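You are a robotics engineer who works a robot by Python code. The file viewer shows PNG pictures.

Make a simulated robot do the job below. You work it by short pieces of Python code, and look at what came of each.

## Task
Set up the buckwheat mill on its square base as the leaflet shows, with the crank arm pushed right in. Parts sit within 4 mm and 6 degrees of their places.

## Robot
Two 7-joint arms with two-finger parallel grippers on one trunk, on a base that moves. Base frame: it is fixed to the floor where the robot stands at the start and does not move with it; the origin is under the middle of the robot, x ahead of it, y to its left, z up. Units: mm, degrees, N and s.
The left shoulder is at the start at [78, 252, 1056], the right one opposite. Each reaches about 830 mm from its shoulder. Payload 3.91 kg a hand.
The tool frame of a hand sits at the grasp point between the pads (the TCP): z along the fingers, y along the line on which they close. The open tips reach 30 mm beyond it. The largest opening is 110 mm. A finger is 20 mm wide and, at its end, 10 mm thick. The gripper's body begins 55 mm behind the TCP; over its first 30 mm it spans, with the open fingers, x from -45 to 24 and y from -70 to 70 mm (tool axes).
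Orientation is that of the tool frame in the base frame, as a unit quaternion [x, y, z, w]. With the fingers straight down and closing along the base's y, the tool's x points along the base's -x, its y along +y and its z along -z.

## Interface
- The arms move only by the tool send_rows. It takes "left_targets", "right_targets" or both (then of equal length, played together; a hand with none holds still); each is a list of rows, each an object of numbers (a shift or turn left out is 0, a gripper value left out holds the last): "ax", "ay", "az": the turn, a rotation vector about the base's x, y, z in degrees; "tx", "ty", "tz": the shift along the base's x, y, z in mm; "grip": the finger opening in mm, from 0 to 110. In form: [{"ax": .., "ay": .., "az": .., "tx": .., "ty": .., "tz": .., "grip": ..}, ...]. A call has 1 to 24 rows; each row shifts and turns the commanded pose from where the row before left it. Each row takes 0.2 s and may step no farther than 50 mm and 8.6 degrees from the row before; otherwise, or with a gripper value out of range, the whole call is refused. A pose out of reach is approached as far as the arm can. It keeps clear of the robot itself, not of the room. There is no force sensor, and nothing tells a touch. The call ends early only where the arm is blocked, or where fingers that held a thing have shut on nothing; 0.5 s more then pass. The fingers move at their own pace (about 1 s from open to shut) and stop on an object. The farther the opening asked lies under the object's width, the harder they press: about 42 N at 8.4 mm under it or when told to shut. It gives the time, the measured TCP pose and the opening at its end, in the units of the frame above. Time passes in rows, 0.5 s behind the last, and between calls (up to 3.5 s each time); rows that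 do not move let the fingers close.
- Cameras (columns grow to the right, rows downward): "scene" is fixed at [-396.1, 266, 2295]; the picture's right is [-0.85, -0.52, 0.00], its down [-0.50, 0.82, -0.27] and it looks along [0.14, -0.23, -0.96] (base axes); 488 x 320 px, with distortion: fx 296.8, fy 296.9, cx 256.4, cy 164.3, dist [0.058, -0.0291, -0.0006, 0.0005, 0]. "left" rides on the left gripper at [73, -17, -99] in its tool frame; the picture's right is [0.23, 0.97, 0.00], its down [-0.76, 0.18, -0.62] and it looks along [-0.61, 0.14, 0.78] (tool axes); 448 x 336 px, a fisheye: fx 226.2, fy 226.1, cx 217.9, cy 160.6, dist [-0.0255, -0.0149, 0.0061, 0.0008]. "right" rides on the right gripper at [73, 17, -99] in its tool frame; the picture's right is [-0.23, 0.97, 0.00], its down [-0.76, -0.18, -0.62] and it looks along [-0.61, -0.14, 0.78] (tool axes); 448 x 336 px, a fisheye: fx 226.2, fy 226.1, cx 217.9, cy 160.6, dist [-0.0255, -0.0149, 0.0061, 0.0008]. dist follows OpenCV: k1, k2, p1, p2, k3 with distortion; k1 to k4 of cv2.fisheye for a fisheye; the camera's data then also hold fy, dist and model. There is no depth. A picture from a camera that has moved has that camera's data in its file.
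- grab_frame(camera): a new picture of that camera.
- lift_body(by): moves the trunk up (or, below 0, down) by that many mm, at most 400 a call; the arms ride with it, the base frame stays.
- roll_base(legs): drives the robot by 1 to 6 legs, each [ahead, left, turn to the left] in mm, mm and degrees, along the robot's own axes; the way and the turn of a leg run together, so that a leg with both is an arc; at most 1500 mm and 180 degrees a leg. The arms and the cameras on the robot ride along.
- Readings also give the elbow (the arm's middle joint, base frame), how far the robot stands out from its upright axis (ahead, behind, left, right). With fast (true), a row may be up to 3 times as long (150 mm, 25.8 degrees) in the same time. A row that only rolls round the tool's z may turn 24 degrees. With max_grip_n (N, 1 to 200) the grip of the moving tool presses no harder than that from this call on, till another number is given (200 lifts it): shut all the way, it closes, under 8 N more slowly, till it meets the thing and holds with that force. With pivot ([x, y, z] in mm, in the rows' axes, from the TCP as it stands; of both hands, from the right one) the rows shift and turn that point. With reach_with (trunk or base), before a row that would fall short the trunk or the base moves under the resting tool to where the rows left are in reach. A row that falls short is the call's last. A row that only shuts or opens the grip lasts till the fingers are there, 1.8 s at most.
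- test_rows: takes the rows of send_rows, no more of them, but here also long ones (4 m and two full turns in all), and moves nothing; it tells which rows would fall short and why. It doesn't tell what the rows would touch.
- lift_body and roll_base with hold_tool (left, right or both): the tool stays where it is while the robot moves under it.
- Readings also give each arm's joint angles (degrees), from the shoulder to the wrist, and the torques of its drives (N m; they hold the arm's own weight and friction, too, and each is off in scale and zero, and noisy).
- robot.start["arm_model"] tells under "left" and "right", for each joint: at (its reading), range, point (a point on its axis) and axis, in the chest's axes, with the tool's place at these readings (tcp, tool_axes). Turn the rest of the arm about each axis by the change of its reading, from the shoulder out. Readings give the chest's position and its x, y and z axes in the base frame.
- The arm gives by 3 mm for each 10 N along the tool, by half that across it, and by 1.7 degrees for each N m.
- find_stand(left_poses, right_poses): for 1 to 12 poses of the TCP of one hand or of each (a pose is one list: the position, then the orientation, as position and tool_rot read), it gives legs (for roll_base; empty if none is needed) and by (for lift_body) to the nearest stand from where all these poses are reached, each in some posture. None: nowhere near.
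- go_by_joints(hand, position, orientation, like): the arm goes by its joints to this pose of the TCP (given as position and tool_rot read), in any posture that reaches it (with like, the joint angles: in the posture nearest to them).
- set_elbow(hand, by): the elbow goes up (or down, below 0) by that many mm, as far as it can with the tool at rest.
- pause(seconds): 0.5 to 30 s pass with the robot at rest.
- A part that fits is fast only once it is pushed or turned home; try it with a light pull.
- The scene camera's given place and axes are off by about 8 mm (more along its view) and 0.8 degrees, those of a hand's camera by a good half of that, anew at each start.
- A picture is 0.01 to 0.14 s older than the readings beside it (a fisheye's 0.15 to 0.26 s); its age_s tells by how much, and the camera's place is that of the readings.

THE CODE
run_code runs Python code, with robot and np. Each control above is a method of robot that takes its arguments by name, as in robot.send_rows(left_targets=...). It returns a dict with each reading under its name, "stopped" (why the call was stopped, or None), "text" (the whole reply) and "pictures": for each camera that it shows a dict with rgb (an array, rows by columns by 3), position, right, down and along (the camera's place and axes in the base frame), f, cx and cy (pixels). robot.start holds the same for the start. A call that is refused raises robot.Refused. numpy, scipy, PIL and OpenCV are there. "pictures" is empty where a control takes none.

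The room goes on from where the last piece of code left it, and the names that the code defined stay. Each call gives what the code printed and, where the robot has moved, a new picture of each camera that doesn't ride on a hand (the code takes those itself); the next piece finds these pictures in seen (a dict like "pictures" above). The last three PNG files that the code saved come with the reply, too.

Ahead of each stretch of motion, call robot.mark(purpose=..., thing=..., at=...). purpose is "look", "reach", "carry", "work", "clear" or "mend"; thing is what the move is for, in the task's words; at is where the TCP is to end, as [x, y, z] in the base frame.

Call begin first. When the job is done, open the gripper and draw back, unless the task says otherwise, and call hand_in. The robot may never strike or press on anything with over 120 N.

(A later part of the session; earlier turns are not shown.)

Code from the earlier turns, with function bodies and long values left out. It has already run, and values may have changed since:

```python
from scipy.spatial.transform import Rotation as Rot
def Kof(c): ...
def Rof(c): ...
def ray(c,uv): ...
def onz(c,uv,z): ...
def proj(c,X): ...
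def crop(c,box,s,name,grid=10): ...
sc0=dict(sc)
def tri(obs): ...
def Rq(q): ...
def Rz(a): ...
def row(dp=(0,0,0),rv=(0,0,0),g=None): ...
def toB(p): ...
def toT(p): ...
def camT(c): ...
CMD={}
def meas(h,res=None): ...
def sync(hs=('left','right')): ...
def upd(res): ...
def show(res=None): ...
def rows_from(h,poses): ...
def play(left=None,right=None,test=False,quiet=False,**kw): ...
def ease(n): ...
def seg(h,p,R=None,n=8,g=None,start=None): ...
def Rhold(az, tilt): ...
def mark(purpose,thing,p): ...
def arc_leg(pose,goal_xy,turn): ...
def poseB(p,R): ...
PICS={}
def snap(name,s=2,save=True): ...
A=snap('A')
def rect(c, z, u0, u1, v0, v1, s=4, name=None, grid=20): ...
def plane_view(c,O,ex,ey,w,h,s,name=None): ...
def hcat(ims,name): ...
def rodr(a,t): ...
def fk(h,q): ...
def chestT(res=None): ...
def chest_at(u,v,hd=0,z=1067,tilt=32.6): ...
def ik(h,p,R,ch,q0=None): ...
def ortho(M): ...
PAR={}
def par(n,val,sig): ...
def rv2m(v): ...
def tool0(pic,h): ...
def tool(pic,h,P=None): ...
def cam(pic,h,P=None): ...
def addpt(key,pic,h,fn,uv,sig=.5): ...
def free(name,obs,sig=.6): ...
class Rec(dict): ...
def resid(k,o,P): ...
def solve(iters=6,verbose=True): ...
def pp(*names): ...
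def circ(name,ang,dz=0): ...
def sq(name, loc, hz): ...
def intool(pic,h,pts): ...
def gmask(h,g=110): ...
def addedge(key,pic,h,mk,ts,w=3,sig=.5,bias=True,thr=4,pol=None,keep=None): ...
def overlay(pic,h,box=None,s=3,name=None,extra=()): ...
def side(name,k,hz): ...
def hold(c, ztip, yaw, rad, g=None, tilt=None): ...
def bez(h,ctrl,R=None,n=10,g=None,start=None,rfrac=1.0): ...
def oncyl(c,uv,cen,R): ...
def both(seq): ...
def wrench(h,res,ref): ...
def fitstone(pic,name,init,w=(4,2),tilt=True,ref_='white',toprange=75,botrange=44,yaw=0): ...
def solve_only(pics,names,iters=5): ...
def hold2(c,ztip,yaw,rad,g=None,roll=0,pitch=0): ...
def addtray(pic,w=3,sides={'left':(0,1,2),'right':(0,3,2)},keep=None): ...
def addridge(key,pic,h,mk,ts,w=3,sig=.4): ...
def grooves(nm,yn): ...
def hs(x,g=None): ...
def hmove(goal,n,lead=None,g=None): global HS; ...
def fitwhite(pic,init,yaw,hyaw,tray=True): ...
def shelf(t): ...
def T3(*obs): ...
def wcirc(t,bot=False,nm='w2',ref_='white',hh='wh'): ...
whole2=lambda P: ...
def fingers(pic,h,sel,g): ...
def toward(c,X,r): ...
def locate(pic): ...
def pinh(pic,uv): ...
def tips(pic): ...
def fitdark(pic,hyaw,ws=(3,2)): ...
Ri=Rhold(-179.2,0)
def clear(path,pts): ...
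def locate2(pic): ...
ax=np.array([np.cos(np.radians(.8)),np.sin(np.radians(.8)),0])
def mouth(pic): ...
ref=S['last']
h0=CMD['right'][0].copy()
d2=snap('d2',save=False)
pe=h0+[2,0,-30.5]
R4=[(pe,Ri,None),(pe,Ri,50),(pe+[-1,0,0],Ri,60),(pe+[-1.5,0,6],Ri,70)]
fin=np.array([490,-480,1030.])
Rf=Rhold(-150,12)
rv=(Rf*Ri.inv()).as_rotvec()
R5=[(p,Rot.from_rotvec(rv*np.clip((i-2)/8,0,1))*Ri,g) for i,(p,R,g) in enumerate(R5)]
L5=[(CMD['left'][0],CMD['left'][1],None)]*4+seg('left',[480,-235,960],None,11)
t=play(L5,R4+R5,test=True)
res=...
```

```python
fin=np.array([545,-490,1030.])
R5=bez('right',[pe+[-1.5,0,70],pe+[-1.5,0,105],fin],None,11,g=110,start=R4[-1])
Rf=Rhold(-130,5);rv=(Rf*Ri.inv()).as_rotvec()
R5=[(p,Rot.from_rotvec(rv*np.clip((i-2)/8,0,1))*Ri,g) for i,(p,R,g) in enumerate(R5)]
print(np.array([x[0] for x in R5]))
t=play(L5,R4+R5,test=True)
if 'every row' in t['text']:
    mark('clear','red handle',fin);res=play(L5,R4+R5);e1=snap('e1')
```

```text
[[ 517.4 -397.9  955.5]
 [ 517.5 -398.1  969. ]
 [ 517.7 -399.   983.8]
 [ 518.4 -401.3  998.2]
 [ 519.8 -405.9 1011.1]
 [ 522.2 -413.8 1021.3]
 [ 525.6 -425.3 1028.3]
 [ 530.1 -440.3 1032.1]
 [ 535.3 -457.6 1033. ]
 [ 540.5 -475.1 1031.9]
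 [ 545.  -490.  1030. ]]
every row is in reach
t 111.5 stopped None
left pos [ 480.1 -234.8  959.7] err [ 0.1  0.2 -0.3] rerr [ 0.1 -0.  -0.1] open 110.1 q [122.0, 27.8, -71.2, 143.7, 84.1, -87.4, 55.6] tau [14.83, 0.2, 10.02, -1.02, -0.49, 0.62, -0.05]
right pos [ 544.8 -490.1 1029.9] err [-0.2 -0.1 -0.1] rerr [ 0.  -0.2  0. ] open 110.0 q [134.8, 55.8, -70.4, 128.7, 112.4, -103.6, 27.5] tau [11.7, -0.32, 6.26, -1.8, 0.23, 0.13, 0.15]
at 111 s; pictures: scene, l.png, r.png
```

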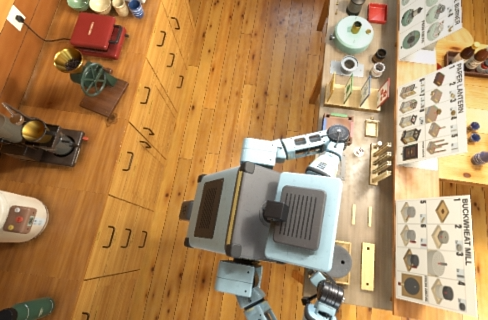

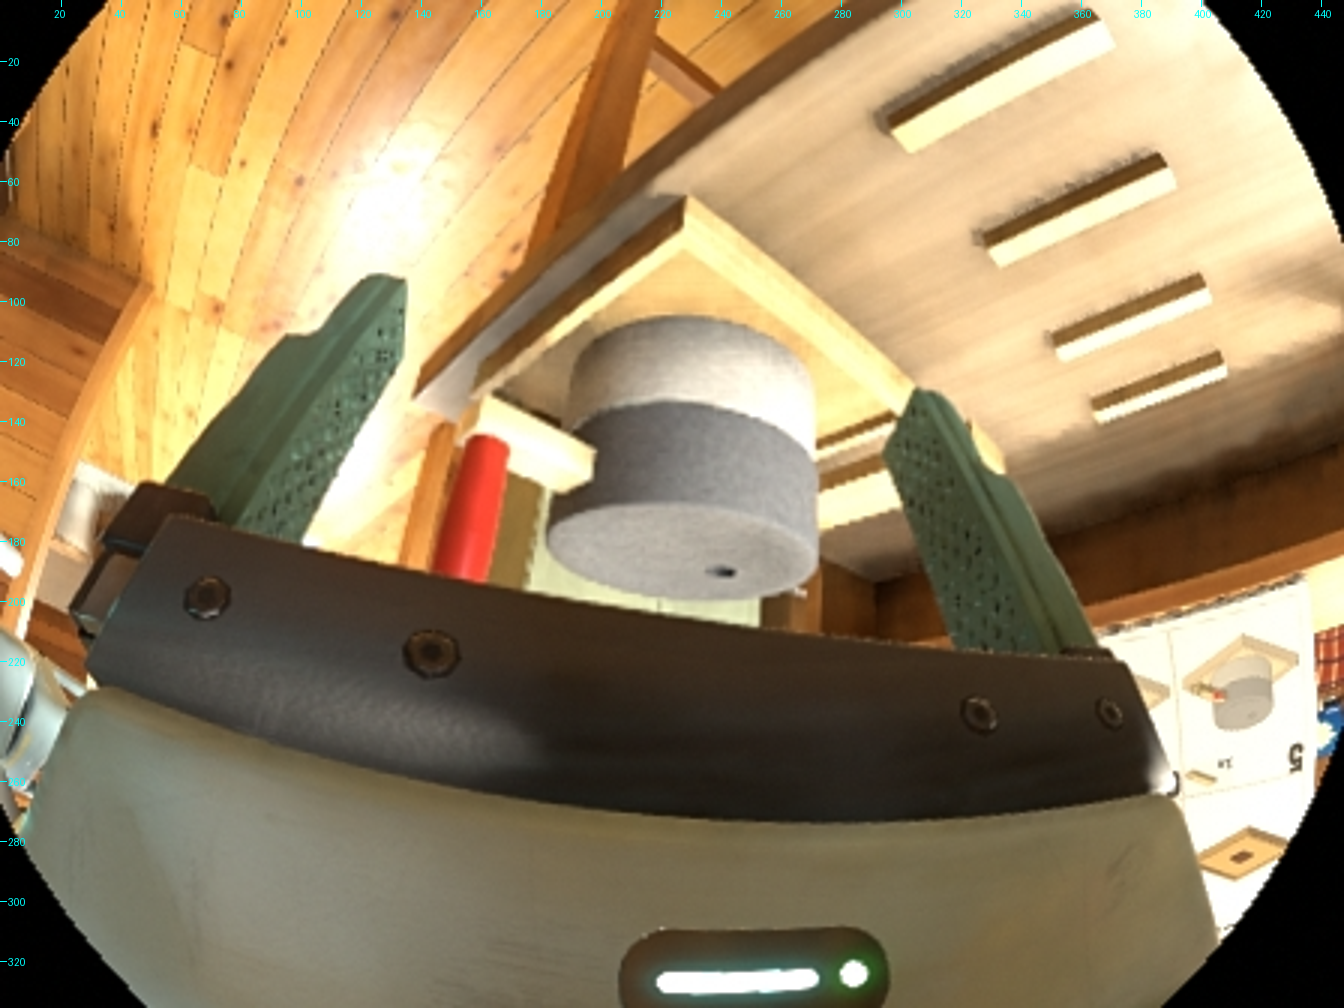

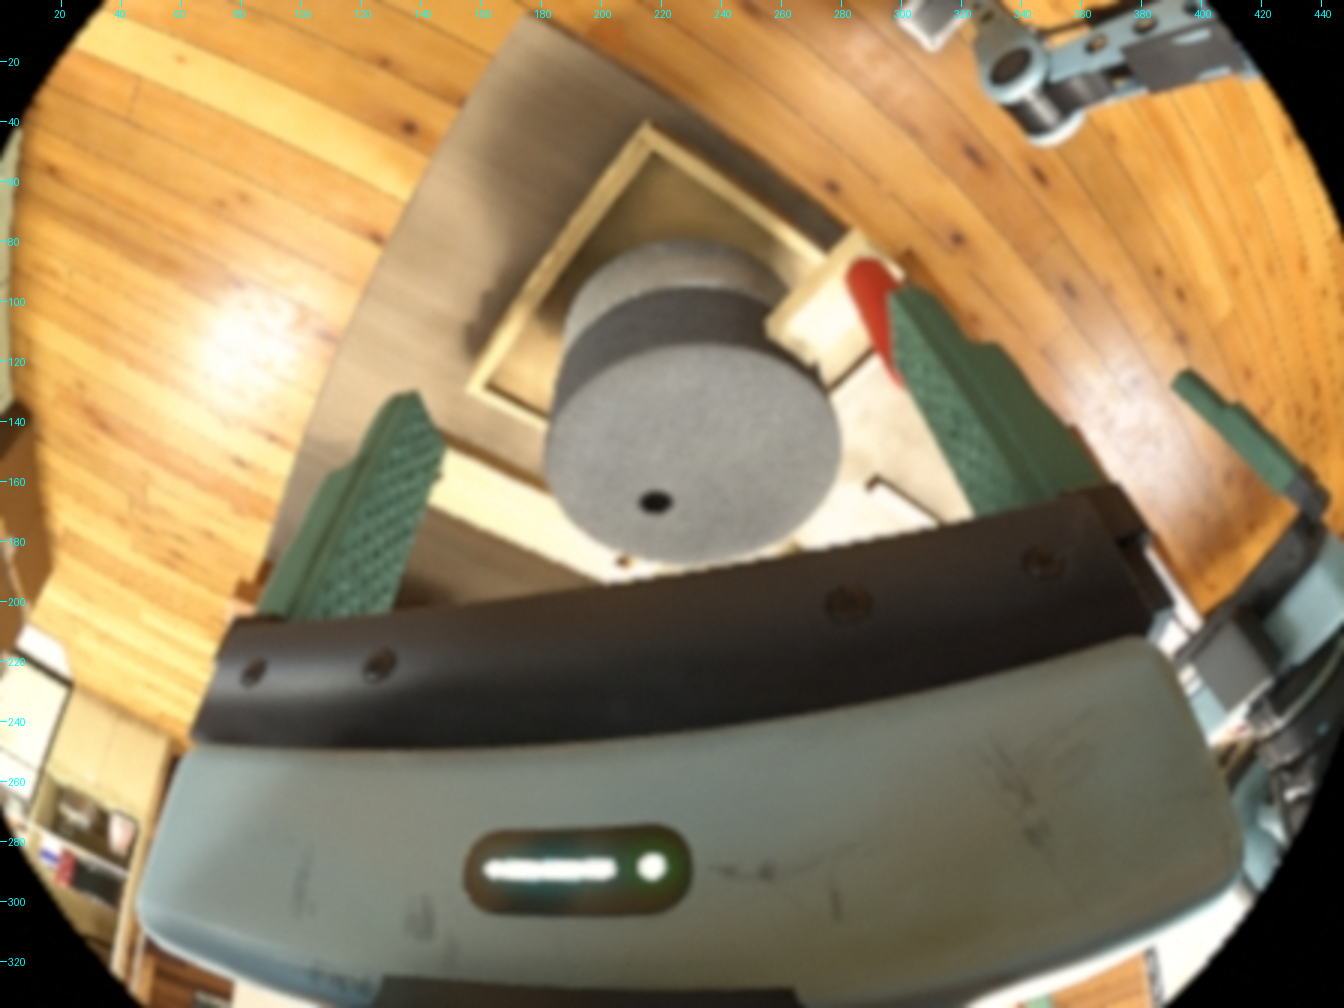

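```python
pic='e1';par('wF',PAR['w2'],[5,5,.4,.1,.1]);par('kF',[633.3,-397.7,896.7,0,0],[5,5,2,.5,.5])
for w_ in (3,1.5):
    addedge('wbot',pic,'left',lambda t:wcirc(t,True,'wF'),135+np.arange(-60,61,6),w=w_,bias='w')
    addedge('wbot',pic,'right',lambda t:wcirc(t,True,'wF'),-135+np.arange(-36,55,6),w=w_,bias='w')
    for k in (1,2): addedge('rimbot%d'%k,pic,'left',lambda t:side('tray',k,'rimbot')(t),np.linspace(.08,.92,10),w=w_,bias='rim')
    addedge('rim2',pic,'left',lambda t:side('tray',2,'rim')(t),np.linspace(.08,.92,10),w=2,bias='rim2')
    addedge('rimin3',pic,'right',lambda t:side('tray',3,'rimin')(t),np.linspace(.08,.92,10),w=2,bias='rimin')
    addedge('rimin2',pic,'right',lambda t:side('tray',2,'rimin')(t),np.linspace(.6,.95,6),w=2,bias='rimin')
    addedge('ktop',pic,'right',lambda t:wcirc(t,False,'kF','dark','dh'),np.arange(0,360,8),w=w_,bias='k')
    addedge('ktop',pic,'left',lambda t:wcirc(t,False,'kF','dark','dh'),np.arange(0,360,8),w=w_,bias='k')
    addedge('kbot',pic,'left',lambda t:wcirc(t,True,'kF','dark','dh'),np.arange(70,170,5),w=w_,bias='k')
    addedge('kbot',pic,'right',lambda t:wcirc(t,True,'kF','dark','dh'),np.arange(-165,-80,5),w=w_,bias='k')
    solve_only([pic],['wF','kF'])
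pp('tray','wF','kF')
cen=np.array([PAR['kF'][0],PAR['kF'][1],0]);sd=np.array([-ax[1],ax[0],0]);Zv=np.array([0,0,1.])
ex=[np.array([cen-ax*a+sd*b_+Zv*z for a,b_ in ((69,12),(128,12),(128,-12),(69,-12))]) for z in (865.2,881.2)]
ex+=[np.array([cen-ax*116+[r_*np.cos(a),r_*np.sin(a),z] for a in np.linspace(0,2*np.pi,25)]) for r_,z in ((9.5,881.5),(11,921),(10,951))]
hcat([overlay(pic,'left',(135,120,210,200),11,None,ex),overlay(pic,'right',(245,65,320,145),11,None,ex)],'l.png')
hcat([crop(sc0,(280,0,488,320),3,None,0),crop(e1['scene'],(280,0,488,320),3,None,0),crop(A['scene'],(0,0,130,320),3,None,0),crop(sc0,(0,0,130,320),3,None,0)],'r.png')
```

```text
tray [630.96, -396.58, 0.79] +- [0.2, 0.23, 0.07]
wF [631.39, -397.03, 845.59, 0.2, 0.05] +- [0.45, 0.46, 0.36, 0.1, 0.1]
kF [633.26, -396.94, 897.12, -0.48, 0.04] +- [0.32, 0.32, 0.39, 0.19, 0.18]
at 111 s; pictures: l.png
```

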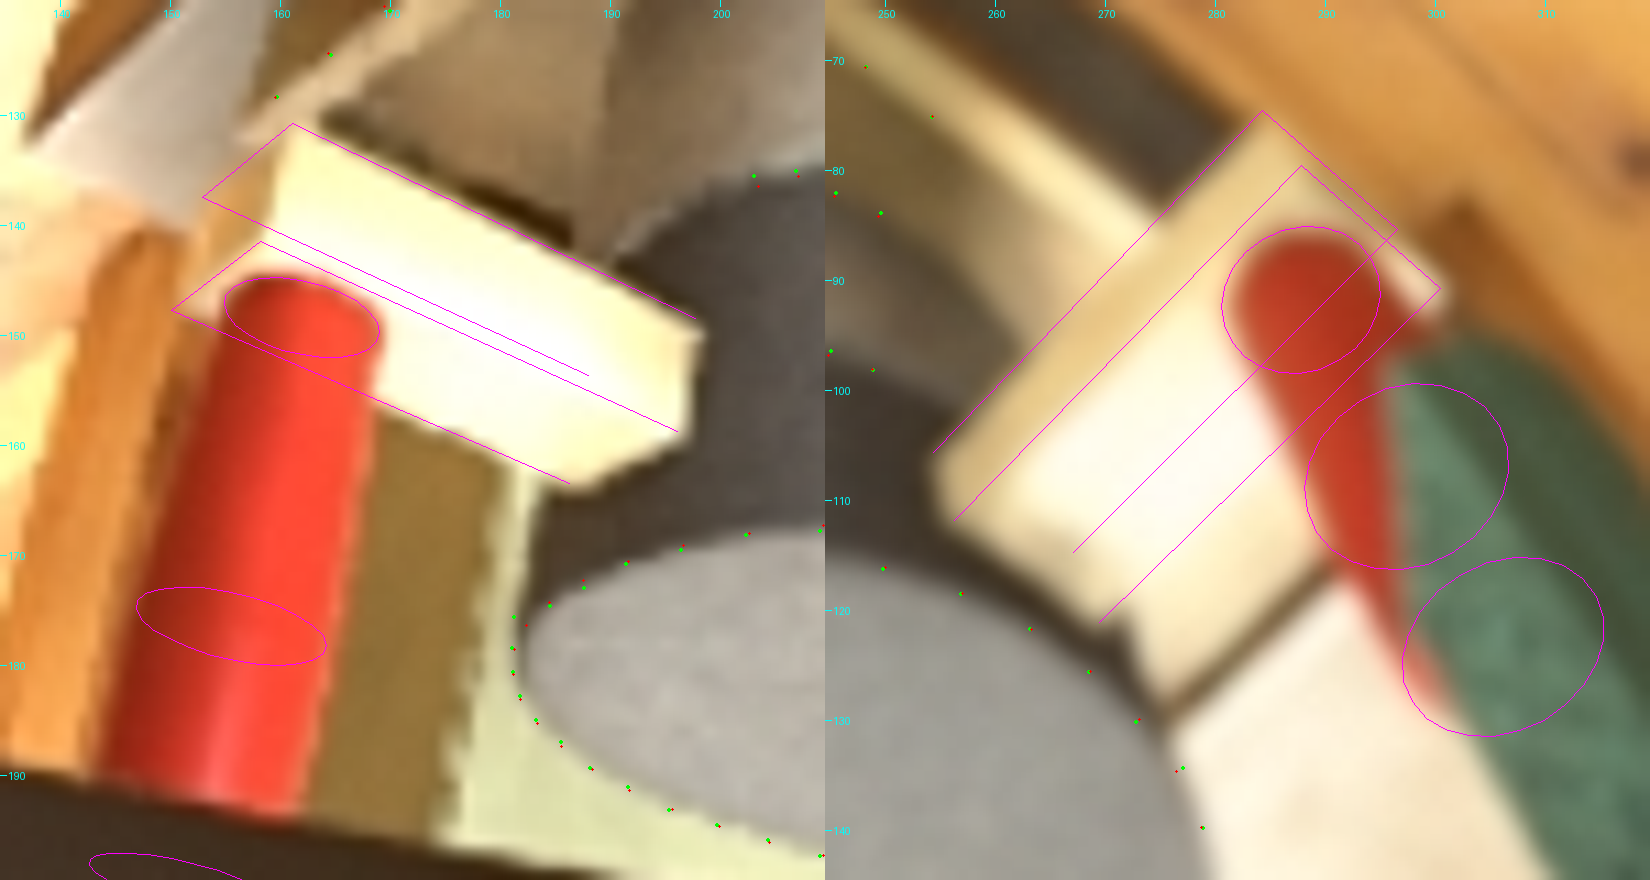

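View /workdir/runs/start0/r.png

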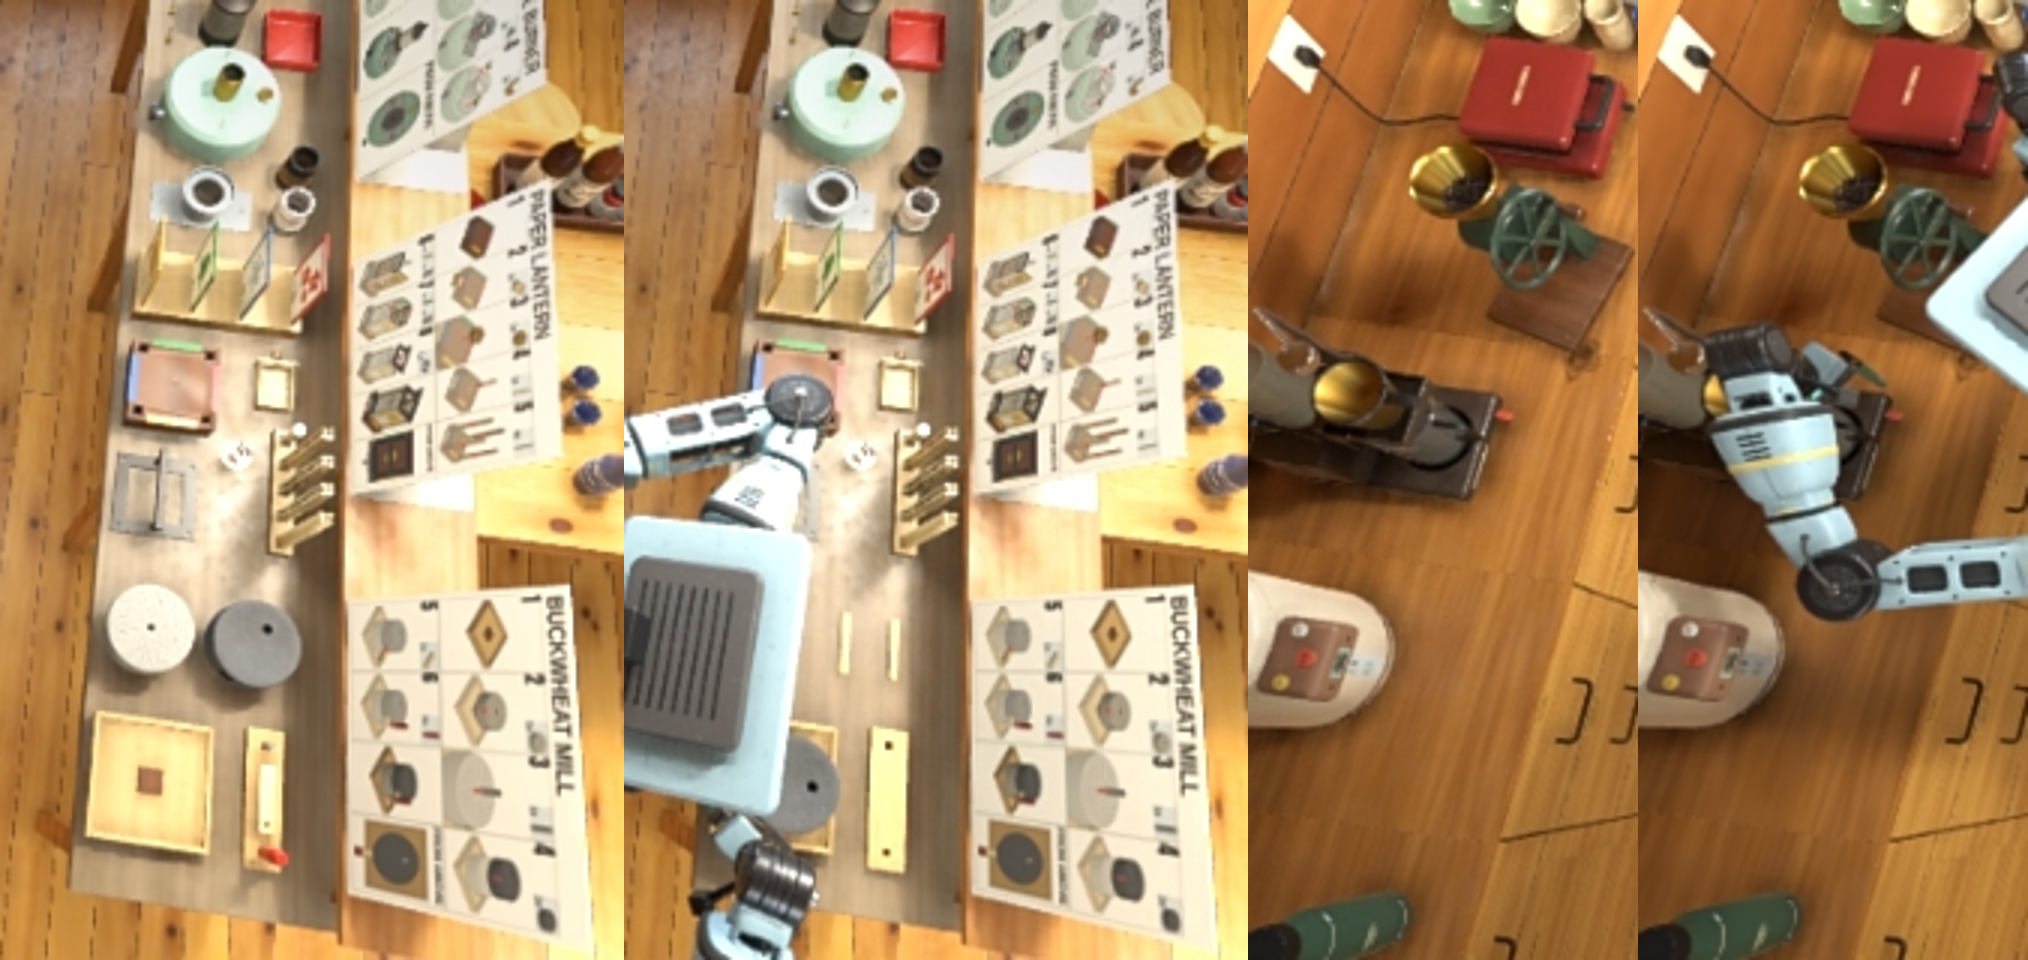

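Request:
hand_in()

```text
Handed in.
```

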